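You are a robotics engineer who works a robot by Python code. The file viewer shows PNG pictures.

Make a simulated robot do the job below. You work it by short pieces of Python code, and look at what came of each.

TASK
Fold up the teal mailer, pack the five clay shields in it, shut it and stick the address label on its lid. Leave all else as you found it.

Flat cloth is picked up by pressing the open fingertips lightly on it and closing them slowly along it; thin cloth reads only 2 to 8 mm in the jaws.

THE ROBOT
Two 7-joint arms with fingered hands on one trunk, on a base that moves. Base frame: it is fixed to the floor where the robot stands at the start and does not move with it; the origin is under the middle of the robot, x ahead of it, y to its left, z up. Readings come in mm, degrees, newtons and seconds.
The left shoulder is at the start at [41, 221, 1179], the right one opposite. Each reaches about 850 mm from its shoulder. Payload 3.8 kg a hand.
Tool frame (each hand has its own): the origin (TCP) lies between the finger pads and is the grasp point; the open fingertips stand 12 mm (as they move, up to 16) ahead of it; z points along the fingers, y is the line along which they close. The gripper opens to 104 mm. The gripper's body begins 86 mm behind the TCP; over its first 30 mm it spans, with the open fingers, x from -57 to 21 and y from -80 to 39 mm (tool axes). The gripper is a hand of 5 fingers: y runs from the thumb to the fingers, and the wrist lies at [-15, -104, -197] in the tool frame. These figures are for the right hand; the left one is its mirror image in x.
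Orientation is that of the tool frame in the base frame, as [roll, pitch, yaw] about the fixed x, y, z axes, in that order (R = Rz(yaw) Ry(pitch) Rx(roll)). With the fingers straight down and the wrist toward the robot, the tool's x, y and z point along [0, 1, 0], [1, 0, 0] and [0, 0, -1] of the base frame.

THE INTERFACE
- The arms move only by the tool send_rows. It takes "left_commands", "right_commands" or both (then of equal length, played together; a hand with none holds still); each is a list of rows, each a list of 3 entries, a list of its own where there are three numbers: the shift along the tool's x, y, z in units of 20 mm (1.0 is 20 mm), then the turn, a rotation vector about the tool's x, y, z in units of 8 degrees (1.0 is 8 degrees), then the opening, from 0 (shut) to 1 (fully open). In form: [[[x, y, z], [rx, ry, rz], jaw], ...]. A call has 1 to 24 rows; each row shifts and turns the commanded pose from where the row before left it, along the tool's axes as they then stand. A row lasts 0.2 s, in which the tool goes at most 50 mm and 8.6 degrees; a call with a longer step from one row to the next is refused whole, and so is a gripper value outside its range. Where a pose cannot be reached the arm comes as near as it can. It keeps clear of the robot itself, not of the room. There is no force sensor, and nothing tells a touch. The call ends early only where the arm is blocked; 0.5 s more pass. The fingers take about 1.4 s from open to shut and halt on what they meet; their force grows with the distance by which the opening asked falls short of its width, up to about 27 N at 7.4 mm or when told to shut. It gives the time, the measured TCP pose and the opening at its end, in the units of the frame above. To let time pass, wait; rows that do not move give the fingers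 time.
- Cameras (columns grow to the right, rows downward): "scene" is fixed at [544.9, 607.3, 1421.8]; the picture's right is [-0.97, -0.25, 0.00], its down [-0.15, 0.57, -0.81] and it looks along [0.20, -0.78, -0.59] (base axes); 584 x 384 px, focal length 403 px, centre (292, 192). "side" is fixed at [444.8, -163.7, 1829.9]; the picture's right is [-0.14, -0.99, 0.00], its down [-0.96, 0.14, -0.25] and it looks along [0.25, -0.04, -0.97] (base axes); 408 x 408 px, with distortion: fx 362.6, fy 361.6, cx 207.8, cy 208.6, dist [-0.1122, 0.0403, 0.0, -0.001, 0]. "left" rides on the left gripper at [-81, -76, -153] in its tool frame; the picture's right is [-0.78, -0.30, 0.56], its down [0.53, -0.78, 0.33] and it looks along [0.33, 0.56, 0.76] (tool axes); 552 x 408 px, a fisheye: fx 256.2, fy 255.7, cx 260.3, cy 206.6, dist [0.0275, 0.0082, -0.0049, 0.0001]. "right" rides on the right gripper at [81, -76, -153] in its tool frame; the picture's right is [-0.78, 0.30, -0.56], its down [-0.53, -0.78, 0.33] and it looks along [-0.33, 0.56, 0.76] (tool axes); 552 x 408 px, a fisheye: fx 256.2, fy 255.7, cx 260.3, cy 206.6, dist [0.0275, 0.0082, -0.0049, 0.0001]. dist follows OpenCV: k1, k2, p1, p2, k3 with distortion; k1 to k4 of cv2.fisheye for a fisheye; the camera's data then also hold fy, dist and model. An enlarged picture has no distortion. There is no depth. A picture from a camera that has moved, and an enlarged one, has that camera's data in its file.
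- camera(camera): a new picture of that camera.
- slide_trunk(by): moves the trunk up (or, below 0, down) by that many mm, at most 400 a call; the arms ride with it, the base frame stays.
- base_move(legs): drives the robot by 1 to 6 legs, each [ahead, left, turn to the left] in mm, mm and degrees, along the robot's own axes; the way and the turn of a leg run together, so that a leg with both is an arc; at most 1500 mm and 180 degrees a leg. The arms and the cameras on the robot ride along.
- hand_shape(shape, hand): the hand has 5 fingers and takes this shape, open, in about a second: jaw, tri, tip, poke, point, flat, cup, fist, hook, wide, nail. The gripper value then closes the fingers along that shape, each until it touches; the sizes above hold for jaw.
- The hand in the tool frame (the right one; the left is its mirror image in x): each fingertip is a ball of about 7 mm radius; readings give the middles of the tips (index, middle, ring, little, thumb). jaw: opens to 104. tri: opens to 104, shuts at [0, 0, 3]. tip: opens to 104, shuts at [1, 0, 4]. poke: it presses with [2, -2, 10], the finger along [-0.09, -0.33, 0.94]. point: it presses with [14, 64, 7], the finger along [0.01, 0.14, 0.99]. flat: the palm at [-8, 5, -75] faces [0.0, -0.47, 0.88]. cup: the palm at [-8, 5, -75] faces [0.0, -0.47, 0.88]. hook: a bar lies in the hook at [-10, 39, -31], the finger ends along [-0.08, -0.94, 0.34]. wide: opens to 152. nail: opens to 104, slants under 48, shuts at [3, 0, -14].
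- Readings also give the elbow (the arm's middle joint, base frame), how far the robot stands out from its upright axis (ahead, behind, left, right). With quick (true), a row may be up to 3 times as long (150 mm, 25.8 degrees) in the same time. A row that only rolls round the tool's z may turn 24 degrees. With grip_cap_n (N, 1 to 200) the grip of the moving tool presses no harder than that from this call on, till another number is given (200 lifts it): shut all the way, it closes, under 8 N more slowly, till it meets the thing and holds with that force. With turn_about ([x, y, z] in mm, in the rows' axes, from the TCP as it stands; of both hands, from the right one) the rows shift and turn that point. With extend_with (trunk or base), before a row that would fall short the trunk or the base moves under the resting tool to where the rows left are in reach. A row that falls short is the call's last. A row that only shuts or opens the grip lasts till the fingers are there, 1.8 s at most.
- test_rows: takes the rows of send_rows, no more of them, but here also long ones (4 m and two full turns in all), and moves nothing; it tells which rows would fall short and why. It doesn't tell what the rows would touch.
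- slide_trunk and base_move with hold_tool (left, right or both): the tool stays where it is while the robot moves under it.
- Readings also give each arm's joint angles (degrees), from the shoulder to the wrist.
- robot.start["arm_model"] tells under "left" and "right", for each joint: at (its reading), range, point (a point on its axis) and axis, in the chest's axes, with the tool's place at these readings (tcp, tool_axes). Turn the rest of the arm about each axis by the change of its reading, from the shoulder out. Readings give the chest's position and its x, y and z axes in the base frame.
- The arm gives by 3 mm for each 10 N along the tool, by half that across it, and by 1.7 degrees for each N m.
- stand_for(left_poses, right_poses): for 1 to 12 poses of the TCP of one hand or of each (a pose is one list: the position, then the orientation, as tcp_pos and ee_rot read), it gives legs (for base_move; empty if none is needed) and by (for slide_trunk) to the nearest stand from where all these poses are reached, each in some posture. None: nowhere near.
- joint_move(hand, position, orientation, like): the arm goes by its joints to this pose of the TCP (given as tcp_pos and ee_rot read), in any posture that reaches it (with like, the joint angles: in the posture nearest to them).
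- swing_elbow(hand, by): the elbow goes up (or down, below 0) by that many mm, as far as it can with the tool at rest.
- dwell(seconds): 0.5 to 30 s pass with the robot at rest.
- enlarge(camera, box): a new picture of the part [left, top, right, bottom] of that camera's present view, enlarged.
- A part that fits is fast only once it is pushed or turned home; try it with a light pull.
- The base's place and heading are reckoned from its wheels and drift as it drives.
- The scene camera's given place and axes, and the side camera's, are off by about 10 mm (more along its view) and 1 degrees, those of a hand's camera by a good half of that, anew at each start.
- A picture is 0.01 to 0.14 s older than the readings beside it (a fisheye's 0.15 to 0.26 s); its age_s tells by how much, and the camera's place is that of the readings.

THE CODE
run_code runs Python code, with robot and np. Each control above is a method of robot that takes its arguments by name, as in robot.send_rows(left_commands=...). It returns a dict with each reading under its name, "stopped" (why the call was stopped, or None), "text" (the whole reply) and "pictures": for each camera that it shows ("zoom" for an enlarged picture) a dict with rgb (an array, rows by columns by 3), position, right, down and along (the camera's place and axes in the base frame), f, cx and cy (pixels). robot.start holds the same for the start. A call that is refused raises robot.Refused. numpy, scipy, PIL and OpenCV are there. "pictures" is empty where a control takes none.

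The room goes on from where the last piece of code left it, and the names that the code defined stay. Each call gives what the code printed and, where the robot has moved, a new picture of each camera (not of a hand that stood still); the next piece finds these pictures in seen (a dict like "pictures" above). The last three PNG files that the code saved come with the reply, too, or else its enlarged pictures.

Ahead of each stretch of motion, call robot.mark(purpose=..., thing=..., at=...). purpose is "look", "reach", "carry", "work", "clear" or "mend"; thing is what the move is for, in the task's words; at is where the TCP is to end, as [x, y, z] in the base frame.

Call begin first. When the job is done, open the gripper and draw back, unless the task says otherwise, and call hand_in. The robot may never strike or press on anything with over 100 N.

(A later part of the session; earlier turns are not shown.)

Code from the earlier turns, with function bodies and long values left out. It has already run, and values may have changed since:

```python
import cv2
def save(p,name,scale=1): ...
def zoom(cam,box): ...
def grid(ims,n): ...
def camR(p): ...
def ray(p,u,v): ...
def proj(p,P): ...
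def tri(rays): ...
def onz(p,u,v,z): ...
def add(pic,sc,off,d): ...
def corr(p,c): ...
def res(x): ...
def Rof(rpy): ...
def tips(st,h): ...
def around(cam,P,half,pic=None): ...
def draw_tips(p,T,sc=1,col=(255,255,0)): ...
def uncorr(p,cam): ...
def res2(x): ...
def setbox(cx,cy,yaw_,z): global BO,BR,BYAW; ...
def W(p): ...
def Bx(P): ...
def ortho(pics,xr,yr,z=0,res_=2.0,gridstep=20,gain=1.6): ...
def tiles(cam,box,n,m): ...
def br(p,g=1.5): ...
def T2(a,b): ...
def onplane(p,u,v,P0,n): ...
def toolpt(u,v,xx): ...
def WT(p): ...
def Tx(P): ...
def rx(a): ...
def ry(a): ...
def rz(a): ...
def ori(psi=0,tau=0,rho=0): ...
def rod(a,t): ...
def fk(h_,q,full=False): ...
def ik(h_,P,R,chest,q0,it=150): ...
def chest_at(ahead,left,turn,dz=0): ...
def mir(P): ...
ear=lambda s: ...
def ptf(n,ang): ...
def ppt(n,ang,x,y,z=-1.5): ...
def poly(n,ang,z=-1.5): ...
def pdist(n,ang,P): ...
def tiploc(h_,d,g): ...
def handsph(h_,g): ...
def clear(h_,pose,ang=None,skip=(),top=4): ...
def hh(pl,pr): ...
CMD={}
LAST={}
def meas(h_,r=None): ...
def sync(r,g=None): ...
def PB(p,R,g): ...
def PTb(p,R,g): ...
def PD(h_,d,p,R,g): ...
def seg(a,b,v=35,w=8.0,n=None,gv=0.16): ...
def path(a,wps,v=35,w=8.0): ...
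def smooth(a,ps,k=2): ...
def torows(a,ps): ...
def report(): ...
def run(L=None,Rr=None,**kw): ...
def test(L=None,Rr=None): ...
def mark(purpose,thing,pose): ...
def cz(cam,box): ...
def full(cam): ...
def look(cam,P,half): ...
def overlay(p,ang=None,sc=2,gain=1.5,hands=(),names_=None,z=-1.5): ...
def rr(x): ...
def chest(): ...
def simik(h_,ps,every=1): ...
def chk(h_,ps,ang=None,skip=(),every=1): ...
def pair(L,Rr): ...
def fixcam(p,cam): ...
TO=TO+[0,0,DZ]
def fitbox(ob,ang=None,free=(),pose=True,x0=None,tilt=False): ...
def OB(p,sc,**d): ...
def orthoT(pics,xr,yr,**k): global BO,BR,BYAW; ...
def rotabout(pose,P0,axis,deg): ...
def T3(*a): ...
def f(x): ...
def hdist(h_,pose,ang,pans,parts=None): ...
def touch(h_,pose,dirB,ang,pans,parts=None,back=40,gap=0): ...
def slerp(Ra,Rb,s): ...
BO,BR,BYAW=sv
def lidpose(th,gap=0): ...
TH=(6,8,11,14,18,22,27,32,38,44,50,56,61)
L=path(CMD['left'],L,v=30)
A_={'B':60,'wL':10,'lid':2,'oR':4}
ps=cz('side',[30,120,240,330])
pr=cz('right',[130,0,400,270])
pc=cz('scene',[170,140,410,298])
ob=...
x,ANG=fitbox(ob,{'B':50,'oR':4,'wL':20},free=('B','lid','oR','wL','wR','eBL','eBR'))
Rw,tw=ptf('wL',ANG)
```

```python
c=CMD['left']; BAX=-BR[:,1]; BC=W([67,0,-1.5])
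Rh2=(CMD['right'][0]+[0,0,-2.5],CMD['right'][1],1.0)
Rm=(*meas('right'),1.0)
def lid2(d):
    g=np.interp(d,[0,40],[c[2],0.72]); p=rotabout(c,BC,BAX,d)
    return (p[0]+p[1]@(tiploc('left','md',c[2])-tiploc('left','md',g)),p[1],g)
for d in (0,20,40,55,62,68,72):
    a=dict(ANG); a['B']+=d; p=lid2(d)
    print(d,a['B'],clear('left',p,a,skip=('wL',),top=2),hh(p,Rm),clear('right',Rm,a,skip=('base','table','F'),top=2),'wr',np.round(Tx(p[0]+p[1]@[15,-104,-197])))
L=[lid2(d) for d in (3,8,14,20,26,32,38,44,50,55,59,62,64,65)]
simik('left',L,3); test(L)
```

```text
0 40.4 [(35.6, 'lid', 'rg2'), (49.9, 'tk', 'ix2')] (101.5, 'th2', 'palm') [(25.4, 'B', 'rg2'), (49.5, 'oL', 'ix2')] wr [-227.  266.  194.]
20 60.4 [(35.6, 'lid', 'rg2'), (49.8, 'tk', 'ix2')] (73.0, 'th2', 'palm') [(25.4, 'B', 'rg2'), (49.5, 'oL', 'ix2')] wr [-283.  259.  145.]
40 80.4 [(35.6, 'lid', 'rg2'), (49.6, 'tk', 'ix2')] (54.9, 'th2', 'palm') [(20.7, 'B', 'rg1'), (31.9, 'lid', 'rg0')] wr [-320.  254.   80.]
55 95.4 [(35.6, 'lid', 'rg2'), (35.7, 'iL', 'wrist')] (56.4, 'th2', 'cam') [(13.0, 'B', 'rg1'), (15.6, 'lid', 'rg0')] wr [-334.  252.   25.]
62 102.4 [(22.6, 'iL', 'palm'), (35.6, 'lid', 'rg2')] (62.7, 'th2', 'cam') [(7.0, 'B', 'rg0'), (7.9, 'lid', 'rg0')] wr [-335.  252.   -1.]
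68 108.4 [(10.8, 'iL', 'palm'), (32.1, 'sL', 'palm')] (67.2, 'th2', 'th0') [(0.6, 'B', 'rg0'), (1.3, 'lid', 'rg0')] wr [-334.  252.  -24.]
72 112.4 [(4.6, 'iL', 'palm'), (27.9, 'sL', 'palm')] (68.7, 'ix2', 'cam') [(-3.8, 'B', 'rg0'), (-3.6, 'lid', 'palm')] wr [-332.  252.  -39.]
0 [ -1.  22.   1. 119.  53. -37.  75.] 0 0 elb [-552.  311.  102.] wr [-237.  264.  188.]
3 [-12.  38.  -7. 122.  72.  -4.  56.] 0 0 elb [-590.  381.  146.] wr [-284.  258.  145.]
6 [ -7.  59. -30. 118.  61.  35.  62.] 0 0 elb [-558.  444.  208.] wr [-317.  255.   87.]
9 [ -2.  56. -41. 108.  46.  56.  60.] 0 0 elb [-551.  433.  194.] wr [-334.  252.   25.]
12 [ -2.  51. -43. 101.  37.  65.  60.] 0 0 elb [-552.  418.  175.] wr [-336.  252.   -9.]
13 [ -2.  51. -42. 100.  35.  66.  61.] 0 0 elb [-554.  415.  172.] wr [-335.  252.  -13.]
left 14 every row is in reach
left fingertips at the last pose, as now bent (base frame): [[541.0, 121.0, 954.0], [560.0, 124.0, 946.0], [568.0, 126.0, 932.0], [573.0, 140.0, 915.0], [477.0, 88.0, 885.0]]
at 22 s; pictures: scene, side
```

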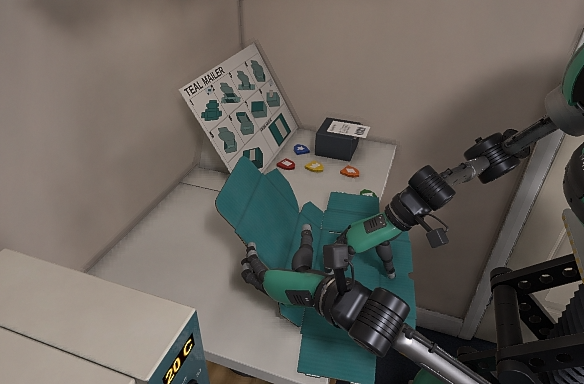

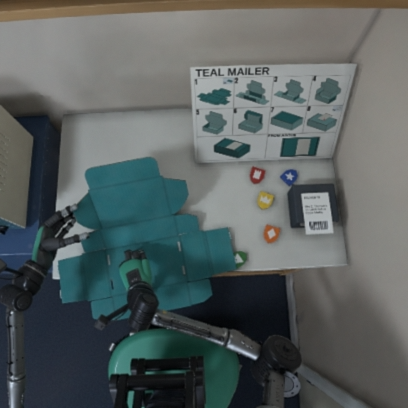

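```python
def lid2(d):
    g=np.interp(d,[0,40],[c[2],0.75]); rel=np.interp(d,[10,65],[0,-25]); a=dict(ANG); a['B']+=d
    tp=c[0]+c[1]@tiploc('left','rg',c[2]); tp=rotabout((tp,c[1],g),BC,BAX,d)[0]+BR@ptf('lid',a)[0][:,0]*np.interp(d,[0,20],[0,3])
    R=rod(BAX,np.radians(d+rel))@c[1]
    return (tp-R@tiploc('left','rg',g),R,g)
DS=(0,0,2,6,12,18,24,30,36,42,48,53,58,62,65,66)
L=[lid2(d) for d in DS]
for d in (30,55,66):
    a=dict(ANG); a['B']+=d; p=lid2(d); print(d,clear('left',p,a,top=3),hh(p,Rm),'wr',np.round(Tx(p[0]+p[1]@[15,-104,-197])))
test(L)
mark('work','teal mailer',L[-1]); r=run(L,seg(CMD['right'],Rh2,n=2))
A_=dict(ANG); A_['B']=106
ps=cz('side',[30,140,240,350]); pr=cz('right',[130,0,400,270]); pc=cz('scene',[190,120,430,278])
save(overlay(ps,A_,z=0,sc=2.5),'a.png'); save(overlay(pr,A_,z=0),'b.png'); save(overlay(pc,A_,z=0),'c.png')
```

```text
30 [(-2.5, 'wL', 'md2'), (34.1, 'lid', 'md2'), (45.4, 'tk', 'ix2')] (73.0, 'th2', 'palm') wr [-306.  255.  149.]
55 [(0.0, 'wL', 'md2'), (32.4, 'lid', 'md2'), (42.2, 'tk', 'ix2')] (30.5, 'th2', 'cam') wr [-362.  248.   94.]
66 [(1.0, 'wL', 'md2'), (31.7, 'lid', 'md2'), (41.3, 'tk', 'ix2')] (28.3, 'th2', 'cam') wr [-381.  245.   60.]
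left 16 every row is in reach
left fingertips at the last pose, as now bent (base frame): [[550.0, 121.0, 961.0], [564.0, 124.0, 946.0], [566.0, 125.0, 929.0], [563.0, 139.0, 912.0], [463.0, 86.0, 925.0]]
left tcpB [-54.4 125.7 134.7] err [ 3.   1.  -0.5] rot [0.3 0.2 0.1] gap 76.8 q [-32.   3.   6. 121. 133. -40. -42.] elbT [-701.  222.  125.]
right tcpB [-27.4  30.    9.6] err [ 2.7 -0.5  3.3] rot [ 0.2 -0.9 -0.1] gap 102.3 q [ 35.  21. -61. 114.  11. -81.  45.] elbT [-401. -323.  136.]
at 25 s; pictures: scene, left, side, a.png, b.png, c.png
```

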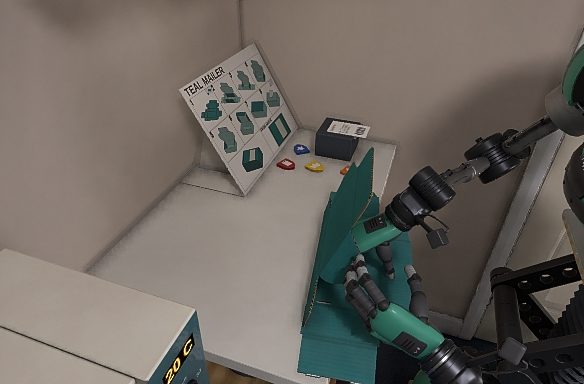

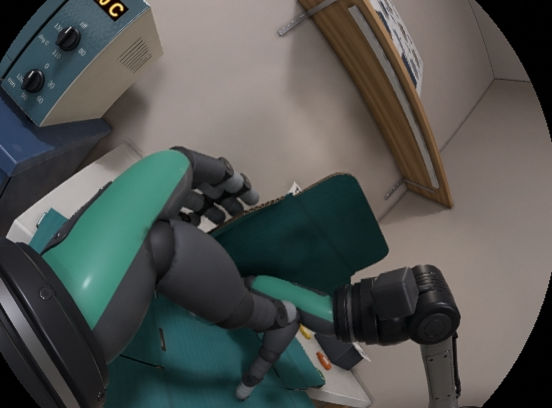

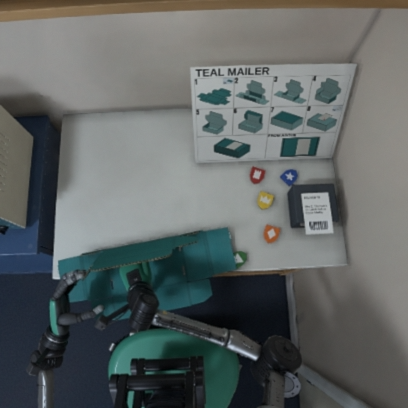

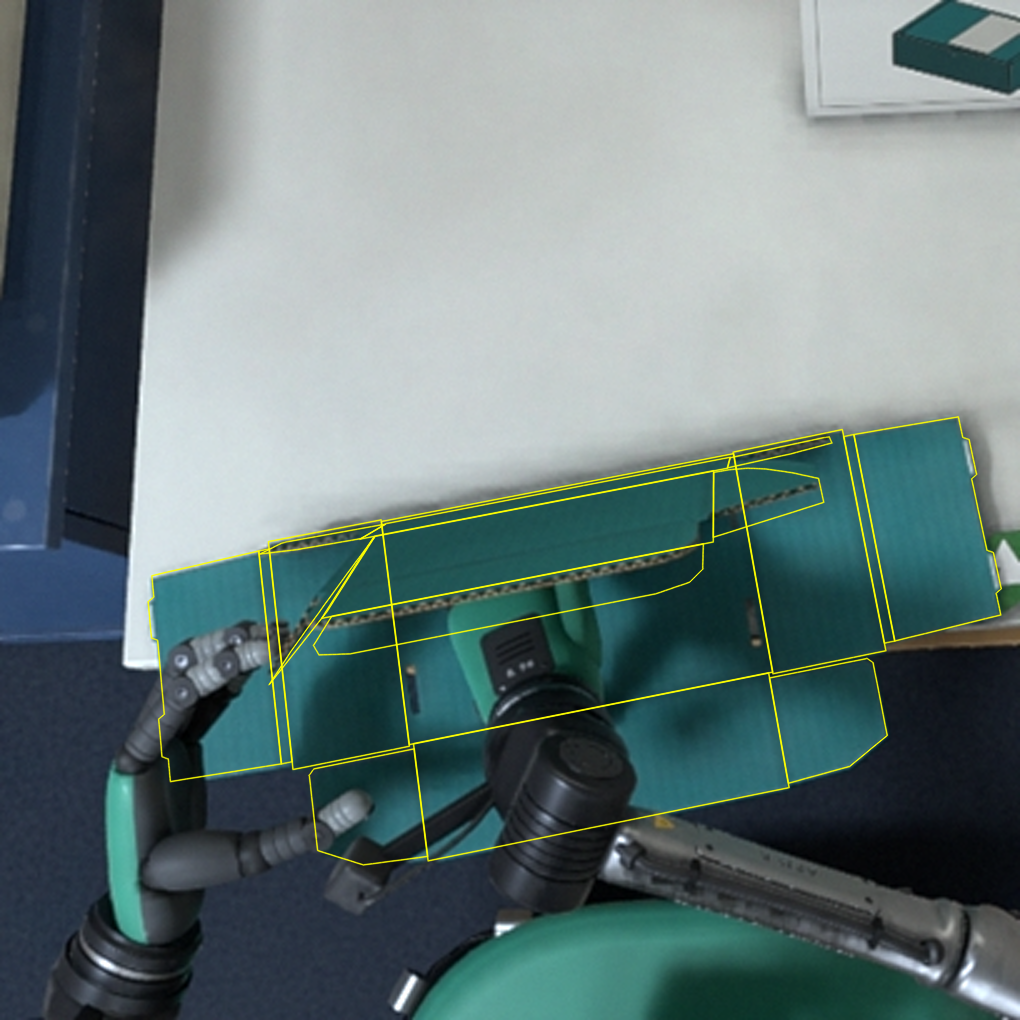

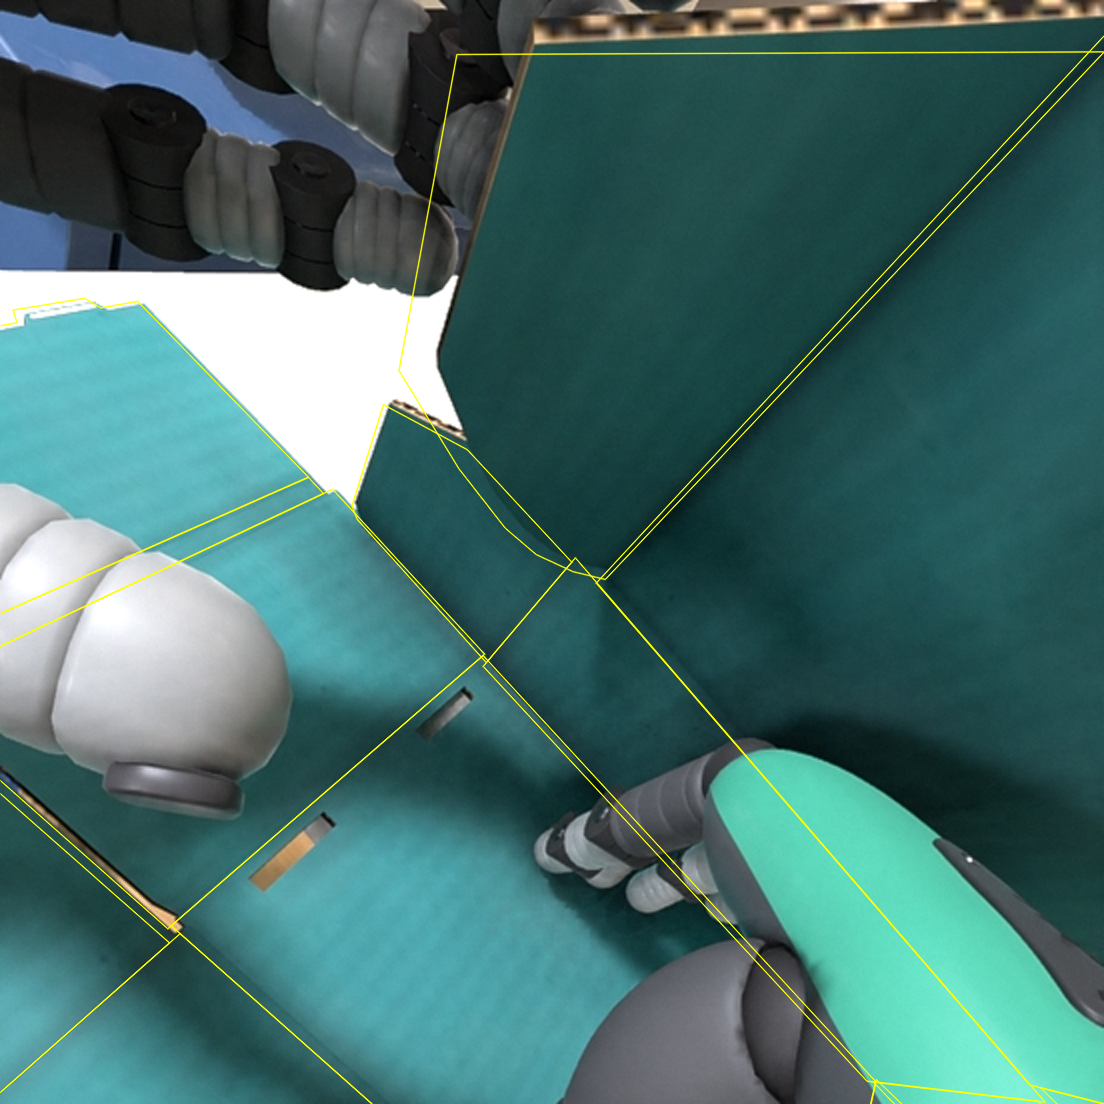

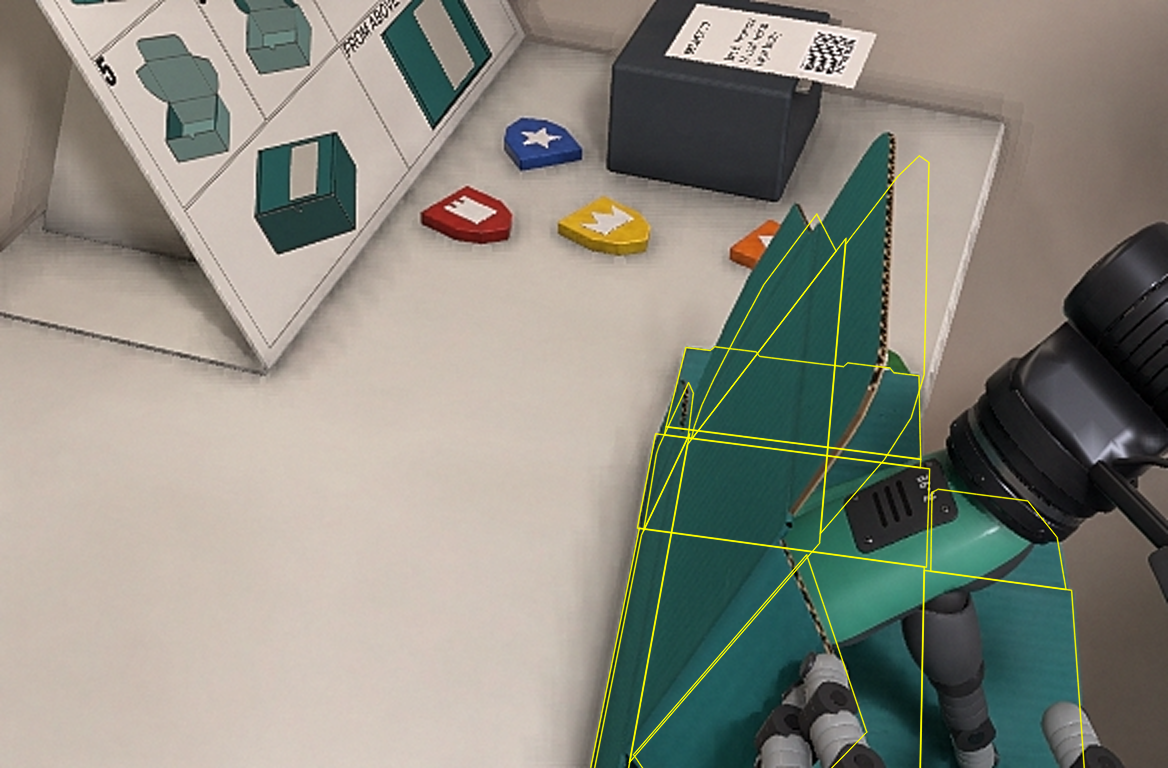

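```python
ob=OB(ps,2.5,wR=(817,486),eRB=(831,438),iRB=(958,417),iLB=(153,578),iLF=(171,781),eRF=(887,735))+OB(pr,2,eLB=(392,401),wL=(535,42),wL2=(437,360),sLB=(446,714),sLF=(293,851))+OB(pc,2,lidL=(783,540),lidR=(814,229),wR=(798,204),eRB=(684,380),iRB=(686,348))
x,ANG=fitbox(ob,A_,free=('B','lid','wL','wR')); setbox(x[0],x[1],x[2],TO[2])
c=CMD['left']; tp=Bx(c[0]+c[1]@tiploc('left','md',c[2])); print(tp, (BR.T@c[1]).T)
Rc=BR.T@c[1]; Re=ori(10,0,-55)
w1=PD('left','md',tp+[25,3,6],slerp(Rc,Re,.2),0.85); w2=PD('left','md',tp+[55,22,4],slerp(Rc,Re,.45),1); w3=PD('left','md',[84,185,105],slerp(Rc,Re,.75),1); w4=PD('left','ix',[88,160,55],Re,1); w5=PD('left','ix',[84,146,48],Re,1)
L=path(c,[(w1,12),(w2,16),(w3,25),(w4,22),(w5,10)])
a=dict(ANG); a.update(B=88,lid=0,wL=28)
chk('left',L,a); pair(L,[Rm]); test(L)
```

```text
centre T [-144.1   -4.    -0. ] yawT 8.42 pitch 0.0 {'B': 102.3, 'lid': 10.1, 'wL': 46.9, 'wR': 0.9} res [ 1.3 -0.5 -0.6 -0.3 -0.2 -0.1 -1.2 -1.6 -0.9  0.1 -0.4  0.2 -0.2 -0.9  0.  -0.8 -0.1  0.8 -0.4  0.5 -0.7  1.2  0.6 -3.7  1.8 -1.1 -0.2  1.  -1.   0.5 -0.3
 -0. ]
[-11.4 133.1 139.2] [[ 0.3 -0.1 -0.9]
 [ 0.9  0.3  0.3]
 [ 0.3 -1.   0.2]]
0 [-48. 125. 139.] [(26.6, 'wL', 'rg1'), (68.9, 'lid', 'rg2'), (74.0, 'iL', 'palm')]
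1 [-38. 126. 143.] [(16.3, 'wL', 'rg2'), (60.8, 'lid', 'rg2'), (70.4, 'eBL', 'lt2')]
2 [-27. 135. 144.] [(4.7, 'wL', 'rg2'), (55.9, 'lid', 'md2'), (66.6, 'eBL', 'lt2')]
3 [-15. 144. 144.] [(-2.7, 'wL', 'ix2'), (54.8, 'lid', 'ix2'), (65.7, 'eBL', 'rg2')]
4 [ -2. 154. 133.] [(7.3, 'wL', 'ix2'), (55.5, 'eBL', 'rg2'), (57.2, 'lid', 'ix2')]
5 [ 12. 164. 123.] [(24.0, 'wL', 'ix2'), (48.8, 'eBL', 'rg2'), (63.8, 'lid', 'ix2')]
6 [ 26. 173. 112.] [(41.1, 'wL', 'ix2'), (45.3, 'eBL', 'rg2'), (73.7, 'lid', 'ix2')]
7 [ 27. 167.  92.] [(27.0, 'eBL', 'rg2'), (41.3, 'wL', 'ix2'), (57.6, 'iL', 'lt1')]
8 [ 28. 161.  72.] [(13.9, 'eBL', 'md2'), (39.4, 'iL', 'lt1'), (42.0, 'table', 'lt1')]
9 [ 29. 155.  52.] [(9.0, 'eBL', 'md2'), (21.5, 'iL', 'lt1'), (23.3, 'table', 'lt2')]
10 [ 27. 148.  48.] [(7.2, 'eBL', 'md2'), (17.7, 'iL', 'lt1'), (19.8, 'table', 'lt2')]
11 [ 25. 141.  45.] [(4.1, 'eBL', 'rg2'), (13.9, 'iL', 'lt1'), (16.3, 'table', 'lt2')]
hands 0 (28.9, 'th2', 'cam')
left 12 every row is in reach
left fingertips at the last pose, as now bent (base frame): [[636.0, 133.0, 851.0], [633.0, 143.0, 837.0], [632.0, 156.0, 826.0], [627.0, 175.0, 822.0], [544.0, 116.0, 847.0]]
at 25 s; pictures: scene, side
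```

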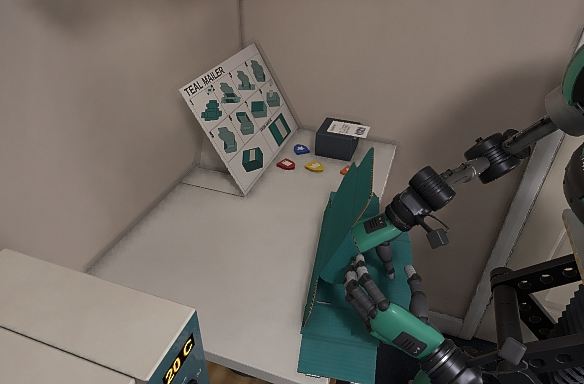

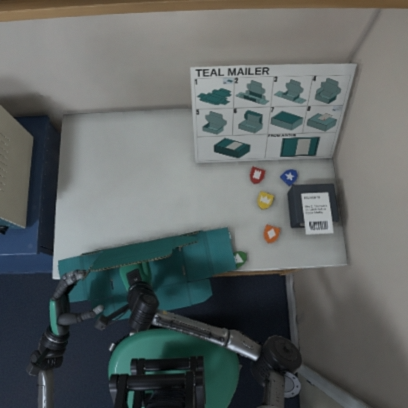

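```python
BAX=-BR[:,1]; BC=W([67,0,-1.5])
p4=(rotabout(c,BC,BAX,4.5)[0]+BR@[0,0,0],c[1],c[2]); tp4=Bx(rotabout((W(tp),c[1],1),BC,BAX,4.5)[0]); p4=PD('left','md',tp4+[0,1,0],Rc,c[2])
w1=PD('left','md',tp+[22,5,6],slerp(Rc,Re,.2),0.85); w2=PD('left','md',tp+[52,30,4],slerp(Rc,Re,.45),1); w3=PD('left','md',[82,190,108],slerp(Rc,Re,.75),1); w4=PD('left','ix',[92,172,62],Re,1)
L=path(c,[(p4,5),(w1,12),(w2,15),(w3,22),(w4,20)])
print(hh(p4,Rm)); pair(L,[Rm])
mark('work','teal mailer',p4); r=run(L)
A_=dict(ANG); A_.update(B=90,lid=0,wL=30)
ps=cz('side',[30,140,240,350]); pr=cz('right',[130,0,400,270]); pc=cz('scene',[190,140,430,360])
save(overlay(ps,A_,z=0,sc=2.5),'a.png'); save(overlay(pr,A_,z=0),'b.png'); save(overlay(pc,A_,z=0),'c.png')
```

```text
(30.3, 'th2', 'cam')
hands 4 (28.2, 'th2', 'cam')
left tcpB [ 35.3 169.1  59. ] err [1.9 1.7 0.4] rot [-0.   0.2  0.2] gap 102.2 q [ 20.  80. -52. 123. 165.  15. -31.] elbT [-511.  486.  309.]
right tcpB [-27.5  29.6  10.1] err [ 2.9 -0.4  3.8] rot [ 0.2 -1.  -0.1] gap 102.8 q [ 35.  21. -61. 114.  10. -81.  45.] elbT [-401. -323.  136.]
at 29 s; pictures: scene, left, side, a.png, b.png, c.png
```

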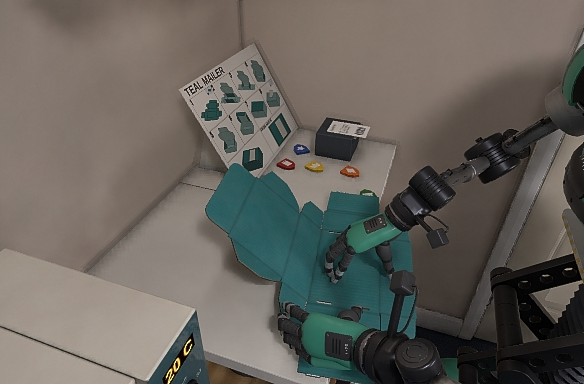

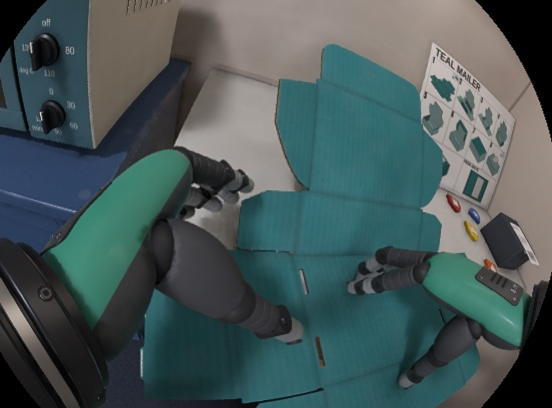

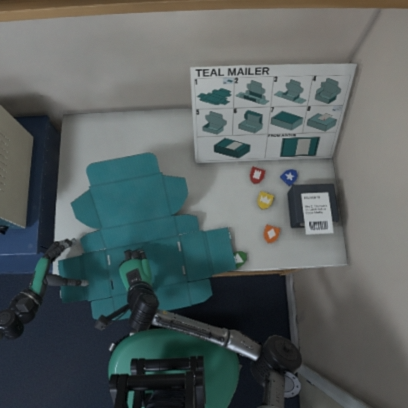

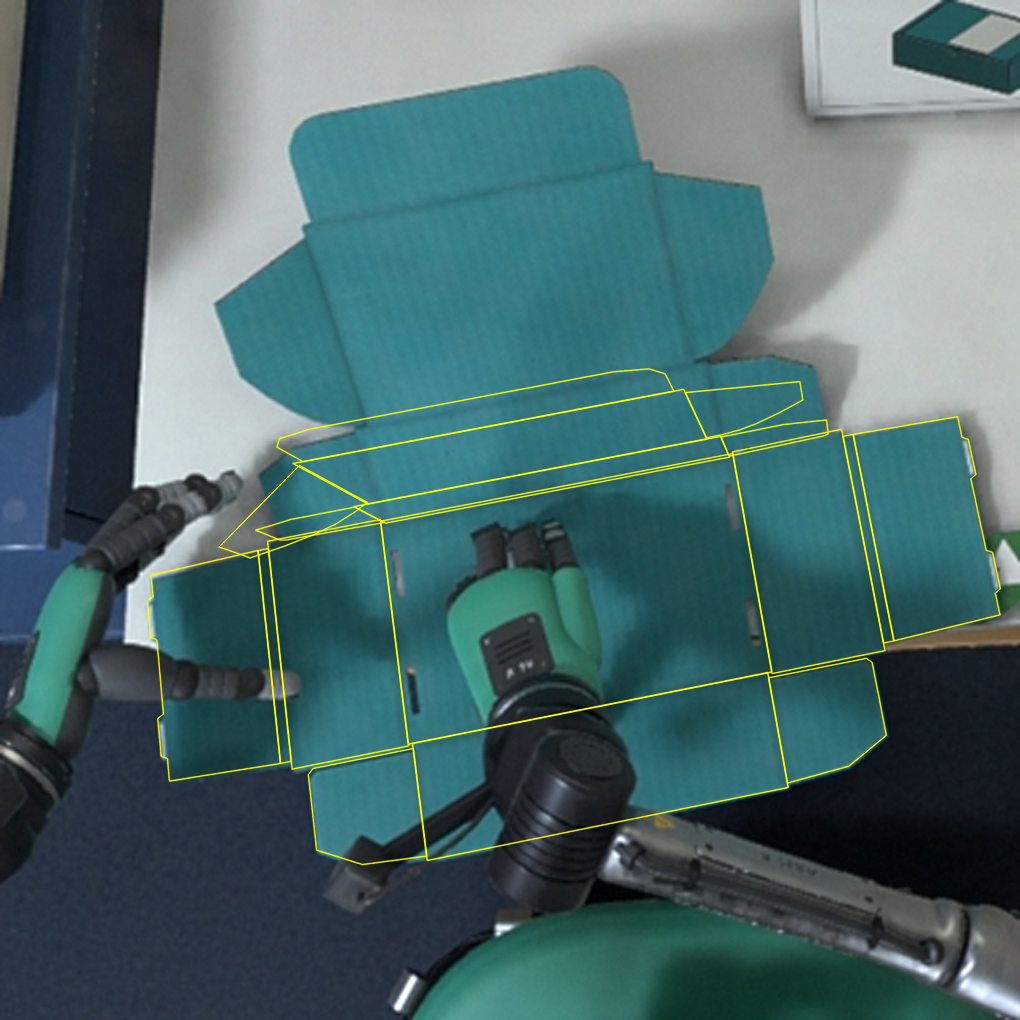

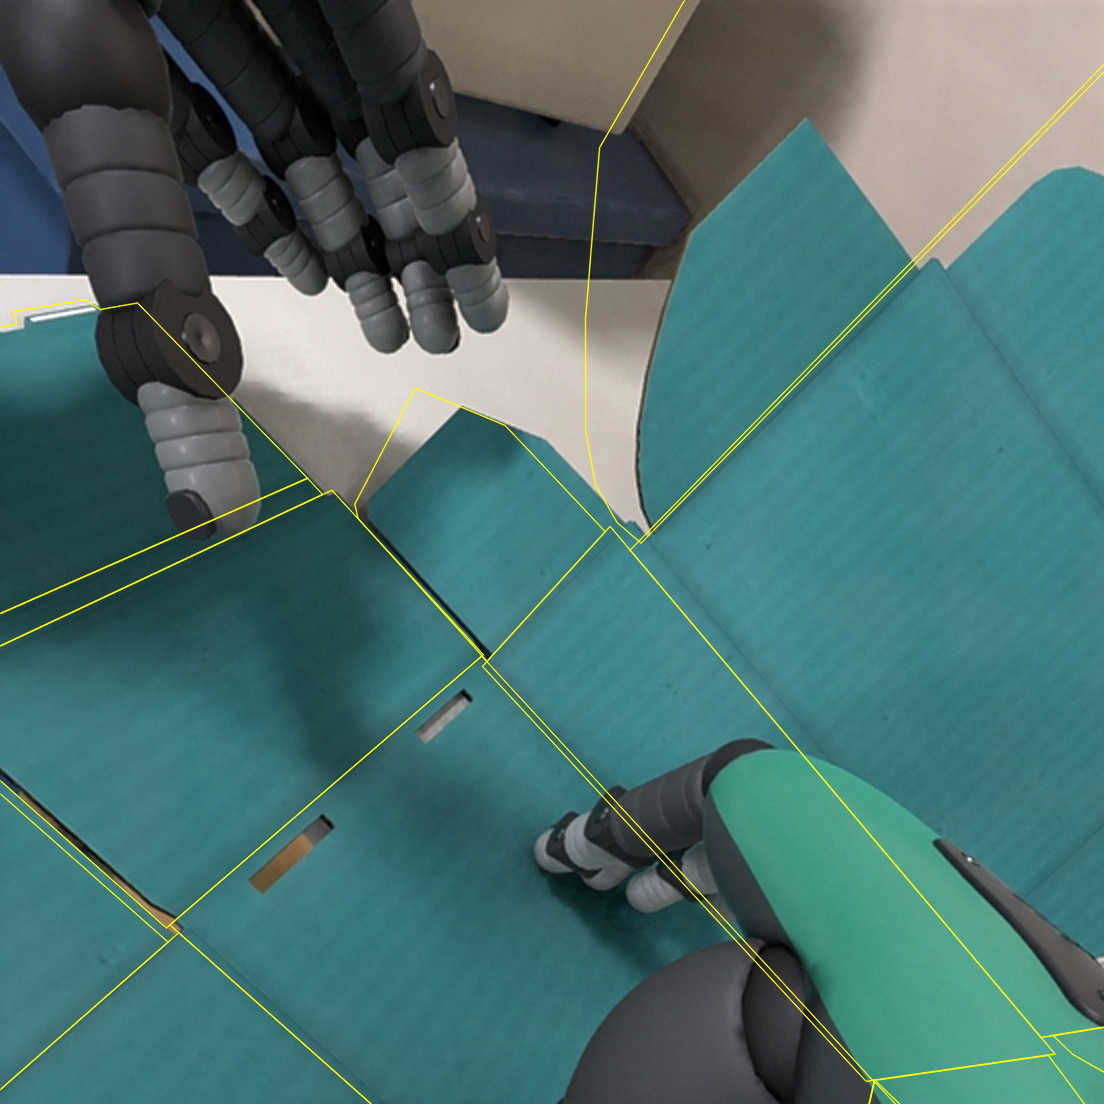

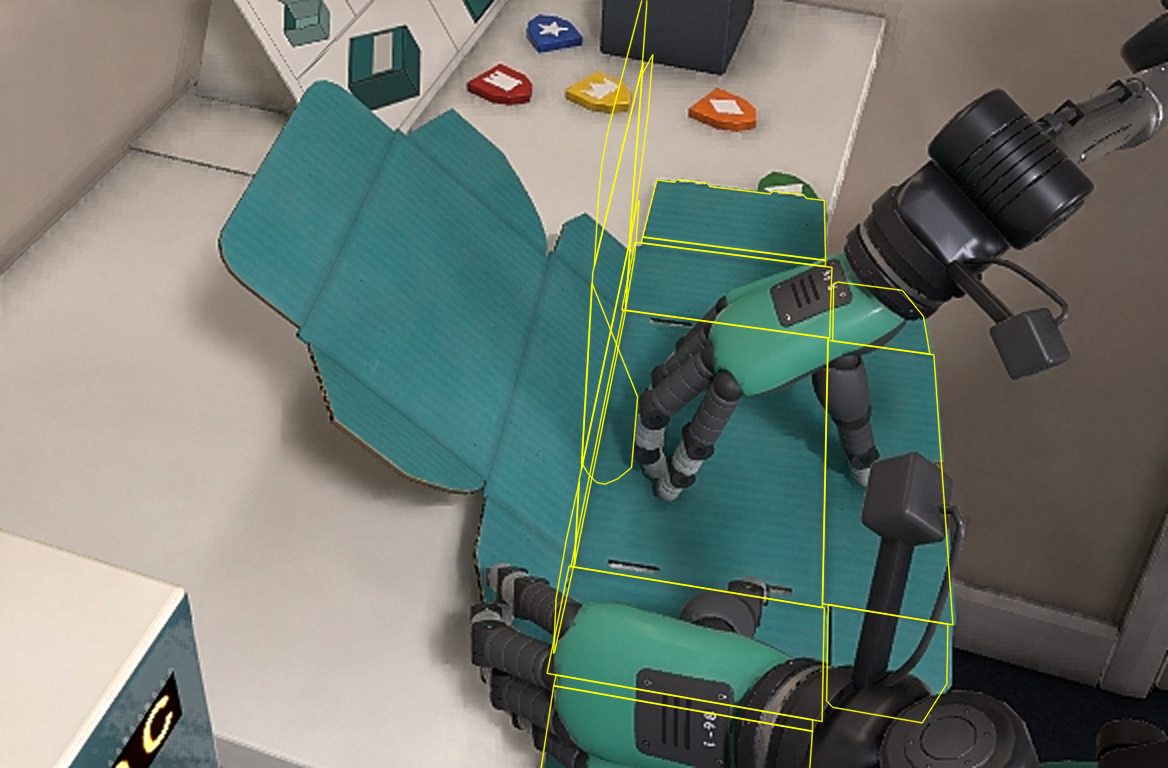

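```python
ob=OB(ps,2.5,wR=(760,186),eRB=(811,367),wL=(214,303),wL2=(240,375),eLB=(258,476),lidL=(303,225),lidR=(652,161),iRB=(958,417),iLB=(153,578),iLF=(171,781),eRF=(887,735))+OB(pr,2,eLB=(462,407),wL=(807,118),wL2=(691,233),lidL=(936,257),sLB=(446,715),sLF=(293,853))+OB(pc,2,lidL=(298,336),lidR=(401,128),wR=(452,109),eRB=(585,213),wL=(332,419))
x,ANG=fitbox(ob,dict(A_,B=45,wL=15),free=('B','lid','wL','wR','eBL','eBR'))
pl=cz('left',[200,30,460,290]); save(overlay(pl,ANG,z=0),'a.png'); save(overlay(pc,ANG,z=0),'b.png')
```

```text
centre T [-144.3   -4.2   -0. ] yawT 8.44 pitch 0.0 {'B': 39.3, 'lid': 3.1, 'wL': 22.6, 'wR': -0.2, 'eBL': 2.7, 'eBR': 0.5} res [ 1.2  0.4  3.  -0.1  0.4  0.4  0.3 -0.5  0.2 -0.7 -0.2 -0.1 -0.1 -0.1 -0.1 -0.  -1.  -1.4 -0.7  0.3 -0.2  0.3 -0.7 -1.  -0.3 -0.7 -0.3 -0.3  0.5 -0.5 -0.7
  1.  -0.9  1.4 -0.1 -0.6 -2.   0.3 -0.5 -0.2 -0.2  0.1  1.   1.1]
at 29 s; pictures: a.png, b.png
```

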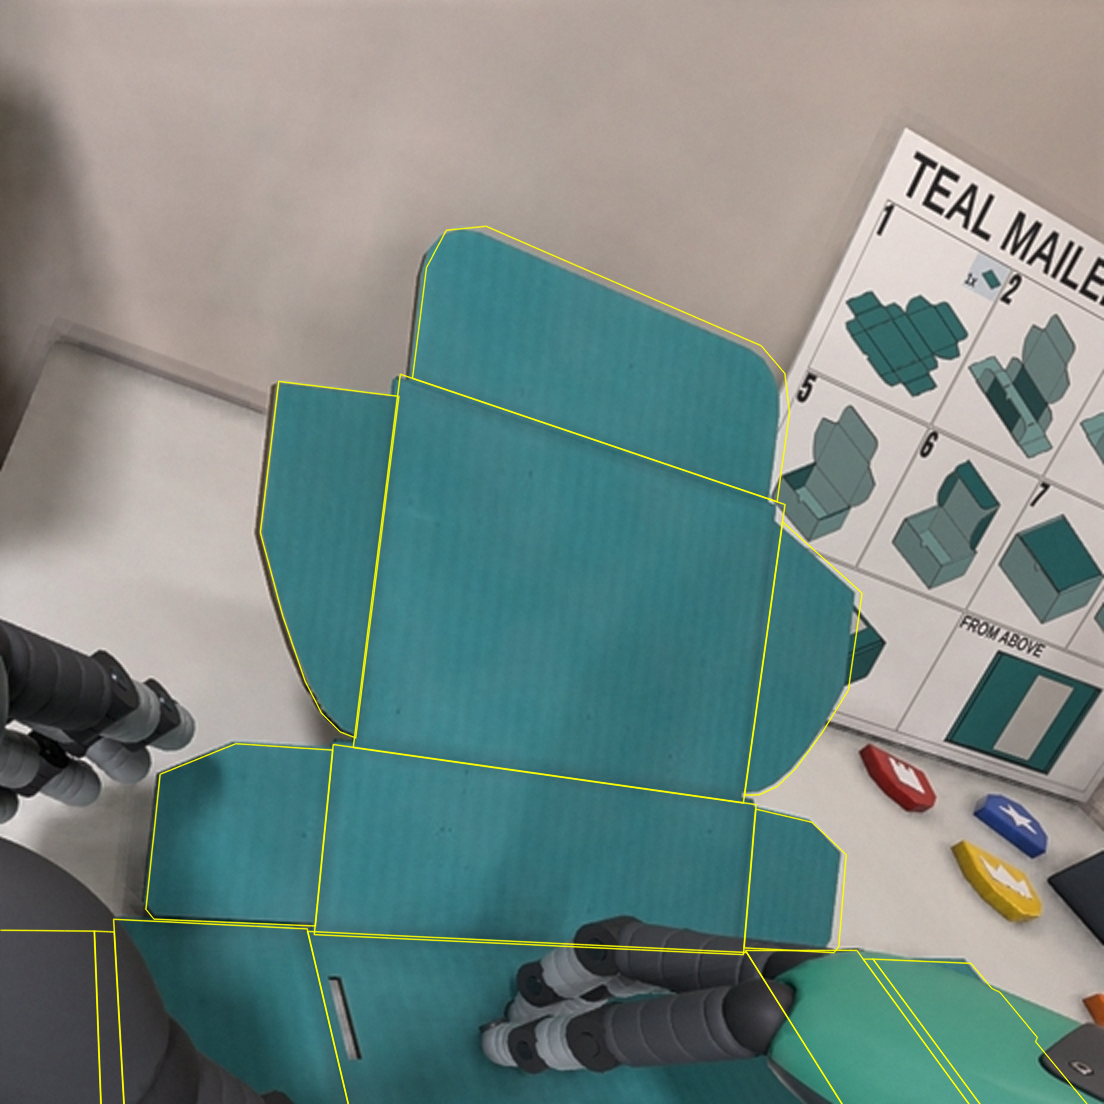

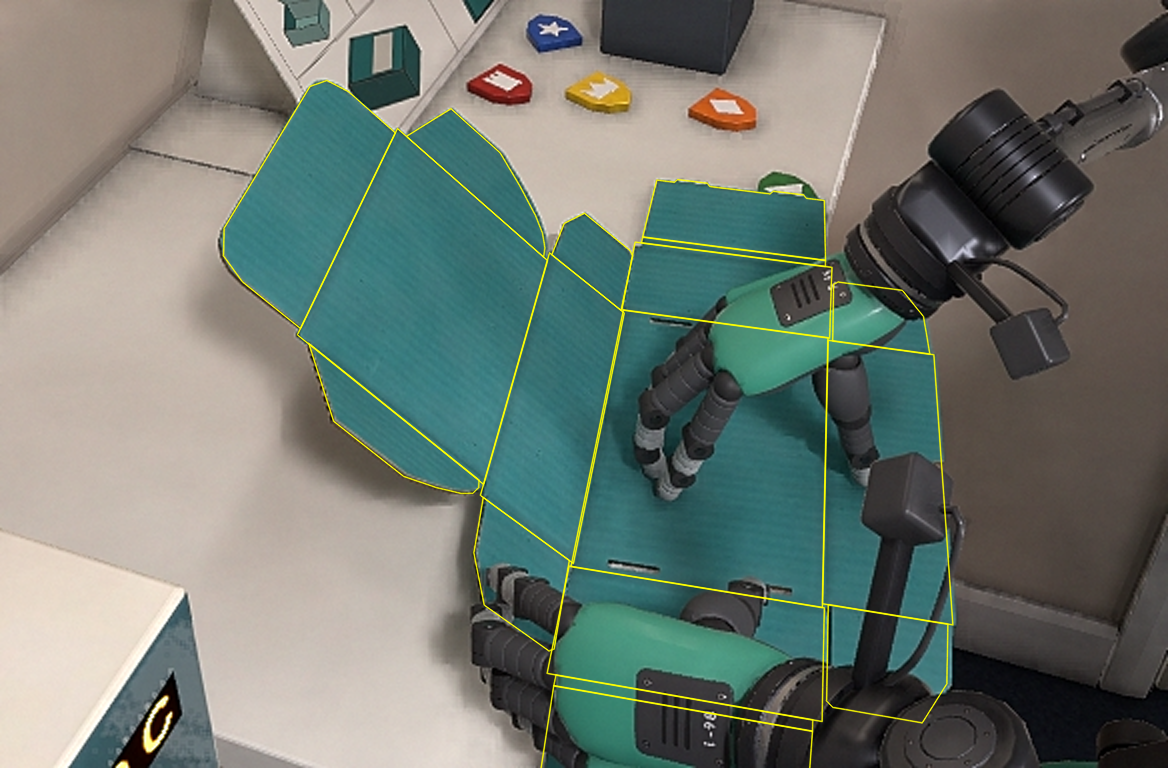

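```python
P_=W(ppt('lid',ANG,264.5,98,0))
a0=look('scene',P_,40); robot.dwell(seconds=8); a1=look('scene',P_,40)
g0=cv2.cvtColor(a0['rgb'],cv2.COLOR_RGB2GRAY).astype(np.float32); g1=cv2.cvtColor(a1['rgb'],cv2.COLOR_RGB2GRAY).astype(np.float32)
print(cv2.phaseCorrelate(g0,g1), a0['f'])
save(np.hstack([overlay(a0,ANG,sc=1,z=0),overlay(a1,ANG,sc=1,z=0)]),'a.png')
```

```text
((0.01307461040931912, 0.04114555754921412), 1.0432263856463961) 2923.0
at 37 s; pictures: scene, side, a.png
```

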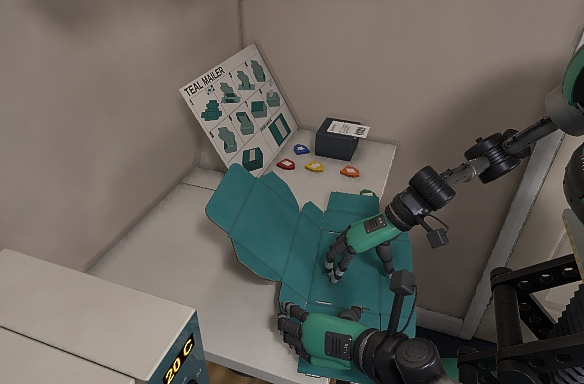

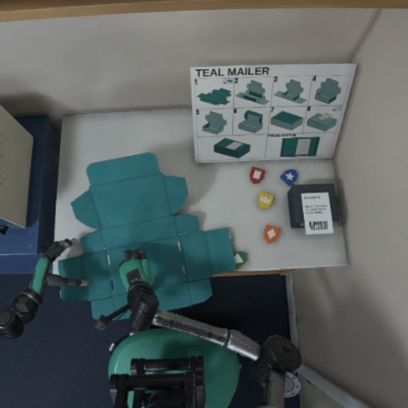

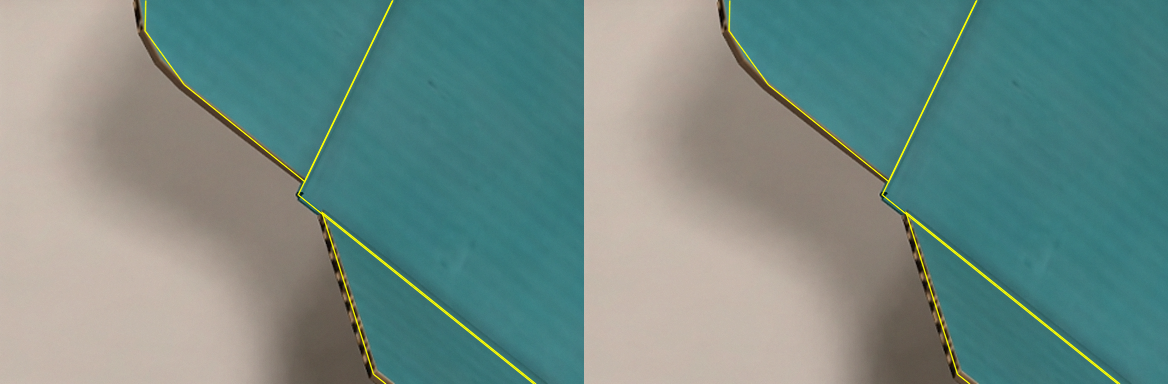

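```python
setbox(x[0],x[1],x[2],TO[2])
def lid3(th,gap=0):
    R=ori(np.interp(th,[39,70,110,165],[26,10,-3,-22]),0,np.interp(th,[39,70,110,165],[-80,-74,-62,-42]))
    a={'B':th,'wL':26,'lid':np.interp(th,[39,70,165],[3,8,8])}; n=ptf('lid',a)[0][:,2]
    xx=np.interp(th,[39,90,165],[200,205,200])
    return touch('left',PD('left','md',ppt('lid',a,xx,np.interp(th,[39,110,165],[108,102,92]),-12),R,1.0),n,a,['wL','lid'],('ix','md','rg','lt'),back=30,gap=gap),a
Rside=PD('right','md',[25,-206,7],ori(25,-8),1.0)
for th in (39,50,70,90,110,130,150,165):
    p,a=lid3(th); Rw,tw=ptf('lid',a)
    print(th,[np.round((Bx(p[0]+p[1]@tiploc('left',d,1))-tw)@Rw) for d in ('ix','rg','lt','th')],clear('left',p,a,top=3),'wr',np.round(Tx(p[0]+p[1]@[15,-104,-197])),hh(p,Rside)[0],clear('right',Rside,a,skip=('iR','table','sR','oR'),top=1))
```

```text
39 [array([212., 107., -23.]), array([187., 115., -46.]), array([171., 133., -47.]), array([129.,  56.,  43.])] [(0.0, 'wL', 'ix0'), (2.3, 'eBL', 'palm'), (15.1, 'lid', 'ix2')] wr [-218.  203.   90.] 233.3 [(47.6, 'eBR', 'ix2')]
50 [array([215., 105., -22.]), array([187., 114., -39.]), array([172., 134., -36.]), array([146.,  66.,  66.])] [(0.1, 'wL', 'ix0'), (12.9, 'lid', 'ix2'), (21.3, 'eBL', 'lt0')] wr [-227.  222.  126.] 240.8 [(46.8, 'eBR', 'ix2')]
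70 [array([220., 102.,  -9.]), array([188., 114., -15.]), array([178., 136., -10.]), array([190.,  84., 104.])] [(0.1, 'lid', 'ix2'), (0.1, 'wL', 'ix2'), (34.6, 'eBL', 'lt1')] wr [-262.  250.  178.] 250.7 [(44.3, 'eBR', 'ix1')]
90 [array([221.,  99., -10.]), array([191., 114.,  -6.]), array([185., 137.,  -1.]), array([232.,  94., 107.])] [(0.0, 'wL', 'md2'), (0.3, 'lid', 'md2'), (33.2, 'tk', 'ix2')] wr [-295.  258.  208.] 241.0 [(36.8, 'eBR', 'ix1')]
110 [array([218.,  96., -16.]), array([191., 113.,  -4.]), array([188., 138.,  -1.]), array([269., 105.,  90.])] [(0.0, 'lid', 'md2'), (0.0, 'wL', 'md2'), (38.7, 'tk', 'ix2')] wr [-321.  263.  217.] 245.7 [(22.3, 'eBR', 'ix1')]
130 [array([214.,  90., -21.]), array([192., 111.,  -5.]), array([191., 136.,  -5.]), array([296., 114.,  60.])] [(0.0, 'wL', 'rg2'), (1.2, 'lid', 'md2'), (46.1, 'tk', 'ix2')] wr [-337.  261.  216.] 253.0 [(10.9, 'eBR', 'ix1')]
150 [array([209.,  85., -25.]), array([193., 108.,  -6.]), array([190., 132.,  -9.]), array([311., 123.,  21.])] [(0.0, 'wL', 'rg2'), (2.8, 'lid', 'rg2'), (30.0, 'tk', 'th2')] wr [-346.  255.  201.] 251.3 [(8.0, 'eBR', 'ix1')]
165 [array([206.,  81., -27.]), array([193., 106.,  -7.]), array([187., 129., -12.]), array([312., 130., -10.])] [(0.0, 'wL', 'rg2'), (1.2, 'lid', 'rg2'), (21.5, 'base', 'rg2')] wr [-345.  250.  184.] 259.2 [(12.0, 'eBR', 'ix2')]
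at 37 s; pictures: none, as the robot has not moved
```

```python
def lid3(th,gap=0):
    R=ry(-np.interp(th,[39,75],[24,0]))@ori(np.interp(th,[39,70,110,165],[8,5,-3,-22]),0,np.interp(th,[39,70,110,165],[-80,-74,-62,-42]))
    a={'B':th,'wL':np.interp(th,[39,55],[23,26]),'lid':np.interp(th,[39,70,165],[3,8,8])}; n=ptf('lid',a)[0][:,2]
    xx=np.interp(th,[39,90,165],[200,205,200])
    return touch('left',PD('left','md',ppt('lid',a,xx,np.interp(th,[39,110,165],[108,103,93]),-12),R,1.0),n,a,['wL','lid'],('ix','md','rg','lt'),back=30,gap=gap),a
Rside=PD('right','md',[22,-207,7],ori(25,-8),1.0)
for th in (39,50,60,75):
    p,a=lid3(th); Rw,tw=ptf('lid',a)
    print(th,[np.round((Bx(p[0]+p[1]@tiploc('left',d,1))-tw)@Rw) for d in ('ix','rg','lt','th')],clear('left',p,a,top=3),'wr',np.round(Tx(p[0]+p[1]@[15,-104,-197])))
e0=lid3(39.3,gap=7)[0]; sh=lambda p,d:(p[0]+BR@np.array(d,float),p[1],p[2])
L1=smooth(CMD['left'],path(CMD['left'],[(sh(e0,[-4,72,-2]),25),(sh(e0,[3,40,-3]),20),(e0,14)]),1)
c=CMD['right']
R1_=smooth(c,path(c,[(sh(c,[-2,-2,16]),9),(PD('right','md',[15,-110,42],ori(20,-4),1),35),(sh(Rside,[0,2,24]),30),(sh(Rside,[0,0,10]),8),(Rside,4)]),1)
chk('left',L1,ANG); chk('right',R1_,ANG); pair(L1,R1_)
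L2=[lid3(t)[0] for t in (41,45,51,58,65,72,79,86,93,100,107,114,121,128,135,141,147,152,156,159,161)]
test(L1+L2,R1_)
```

```text
39 [array([205., 107.,  -7.]), array([195., 115., -38.]), array([186., 136., -48.]), array([92., 92., 23.])] [(-20.3, 'table', 'wrist'), (-11.6, 'iL', 'wrist'), (0.0, 'wL', 'ix2')] wr [-188.  275.   20.]
50 [array([212., 105.,  -8.]), array([191., 115., -33.]), array([180., 136., -38.]), array([116.,  93.,  60.])] [(0.0, 'wL', 'ix2'), (0.9, 'lid', 'ix2'), (23.1, 'table', 'wrist')] wr [-210.  273.   77.]
60 [array([216., 104.,  -8.]), array([189., 115., -26.]), array([178., 137., -27.]), array([146.,  94.,  86.])] [(0.1, 'wL', 'ix2'), (0.4, 'lid', 'ix2'), (33.7, 'eBL', 'lt0')] wr [-231.  271.  125.]
75 [array([220., 102.,  -9.]), array([189., 114., -13.]), array([180., 137., -10.]), array([200.,  96., 107.])] [(0.0, 'lid', 'ix2'), (0.0, 'wL', 'ix2'), (35.4, 'tk', 'ix2')] wr [-259.  269.  188.]
0 [ 52. 169.  57.] [(14.1, 'eBL', 'md2'), (27.7, 'table', 'lt1'), (34.8, 'wL', 'ix2')]
1 [ 70. 170.  55.] [(25.3, 'table', 'lt1'), (26.4, 'eBL', 'md2'), (27.3, 'wL', 'ix2')]
2 [ 89. 171.  53.] [(23.5, 'table', 'lt1'), (24.7, 'wL', 'ix2'), (30.5, 'oL', 'th2')]
3 [107. 173.  51.] [(20.6, 'table', 'lt0'), (23.3, 'eBL', 'th2'), (24.0, 'oL', 'th2')]
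4 [121. 170.  49.] [(9.1, 'eBL', 'th2'), (10.3, 'table', 'wrist'), (14.8, 'cab', 'palm')]
5 [129. 158.  48.] [(0.1, 'table', 'wrist'), (1.9, 'eBL', 'th1'), (6.6, 'iL', 'wrist')]
6 [131. 143.  48.] [(-5.5, 'table', 'wrist'), (-3.2, 'iL', 'wrist'), (0.3, 'eBL', 'th1')]
7 [131. 129.  49.] [(-11.0, 'table', 'wrist'), (-7.8, 'iL', 'wrist'), (1.4, 'eBL', 'th1')]
8 [130. 115.  50.] [(-15.6, 'table', 'wrist'), (-12.9, 'iL', 'wrist'), (3.4, 'eBL', 'th1')]
9 [129. 102.  51.] [(-19.8, 'table', 'wrist'), (-16.1, 'iL', 'wrist'), (5.4, 'eBL', 'th1')]
0 [-31.  29.  14.] [(2.0, 'base', 'md2'), (5.0, 'table', 'md2'), (6.1, 'F', 'th2')]
1 [-32.  21.  22.] [(9.3, 'base', 'md2'), (12.3, 'table', 'md2'), (13.6, 'F', 'th2')]
2 [-34.  -1.  28.] [(15.0, 'base', 'md2'), (18.0, 'table', 'md2'), (20.3, 'F', 'th2')]
3 [-37. -31.  34.] [(20.0, 'base', 'md2'), (23.0, 'table', 'md2'), (26.5, 'F', 'th2')]
4 [-39. -60.  39.] [(25.0, 'base', 'md2'), (28.0, 'table', 'md2'), (32.8, 'F', 'th2')]
5 [-41. -90.  45.] [(30.0, 'base', 'md2'), (33.0, 'table', 'md2'), (35.4, 'oR', 'rg2')]
6 [ -42. -118.   49.] [(32.9, 'oR', 'md2'), (33.1, 'base', 'md2'), (36.1, 'table', 'md2')]
7 [ -41. -145.   49.] [(30.2, 'oR', 'md2'), (35.0, 'base', 'ix2'), (35.3, 'table', 'md2')]
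8 [ -39. -170.   47.] [(25.7, 'oR', 'md2'), (28.5, 'sR', 'rg2'), (29.3, 'iR', 'rg2')]
9 [ -37. -194.   45.] [(21.2, 'iR', 'md2'), (21.2, 'sR', 'md2'), (21.9, 'oR', 'md2')]
10 [ -35. -213.   42.] [(16.0, 'iR', 'md2'), (19.1, 'sR', 'ix2'), (20.4, 'oR', 'ix2')]
11 [ -35. -220.   36.] [(9.6, 'iR', 'md2'), (14.4, 'sR', 'ix2'), (17.6, 'oR', 'ix2')]
12 [ -35. -221.   30.] [(3.5, 'iR', 'md2'), (9.1, 'sR', 'ix2'), (13.1, 'oR', 'ix2')]
13 [ -35. -221.   26.] [(-0.8, 'iR', 'md2'), (5.6, 'sR', 'ix2'), (9.7, 'table', 'md2')]
14 [ -35. -221.   23.] [(-4.1, 'iR', 'md2'), (3.2, 'sR', 'ix2'), (6.3, 'table', 'md2')]
15 [ -35. -221.   19.] [(-7.4, 'iR', 'md2'), (1.2, 'sR', 'ix2'), (3.0, 'table', 'md2')]
hands 0 (92.9, 'th2', 'ix0')
left 31 every row is in reach
left fingertips at the last pose, as now bent (base frame): [[504.0, 66.0, 862.0], [508.0, 77.0, 849.0], [513.0, 91.0, 840.0], [516.0, 115.0, 843.0], [392.0, 106.0, 859.0]]
right 16 every row is in reach
right fingertips at the last pose, as now bent (base frame): [[592.0, -205.0, 811.0], [603.0, -218.0, 810.0], [612.0, -233.0, 814.0], [619.0, -246.0, 833.0], [495.0, -264.0, 829.0]]
at 37 s; pictures: scene, side
```

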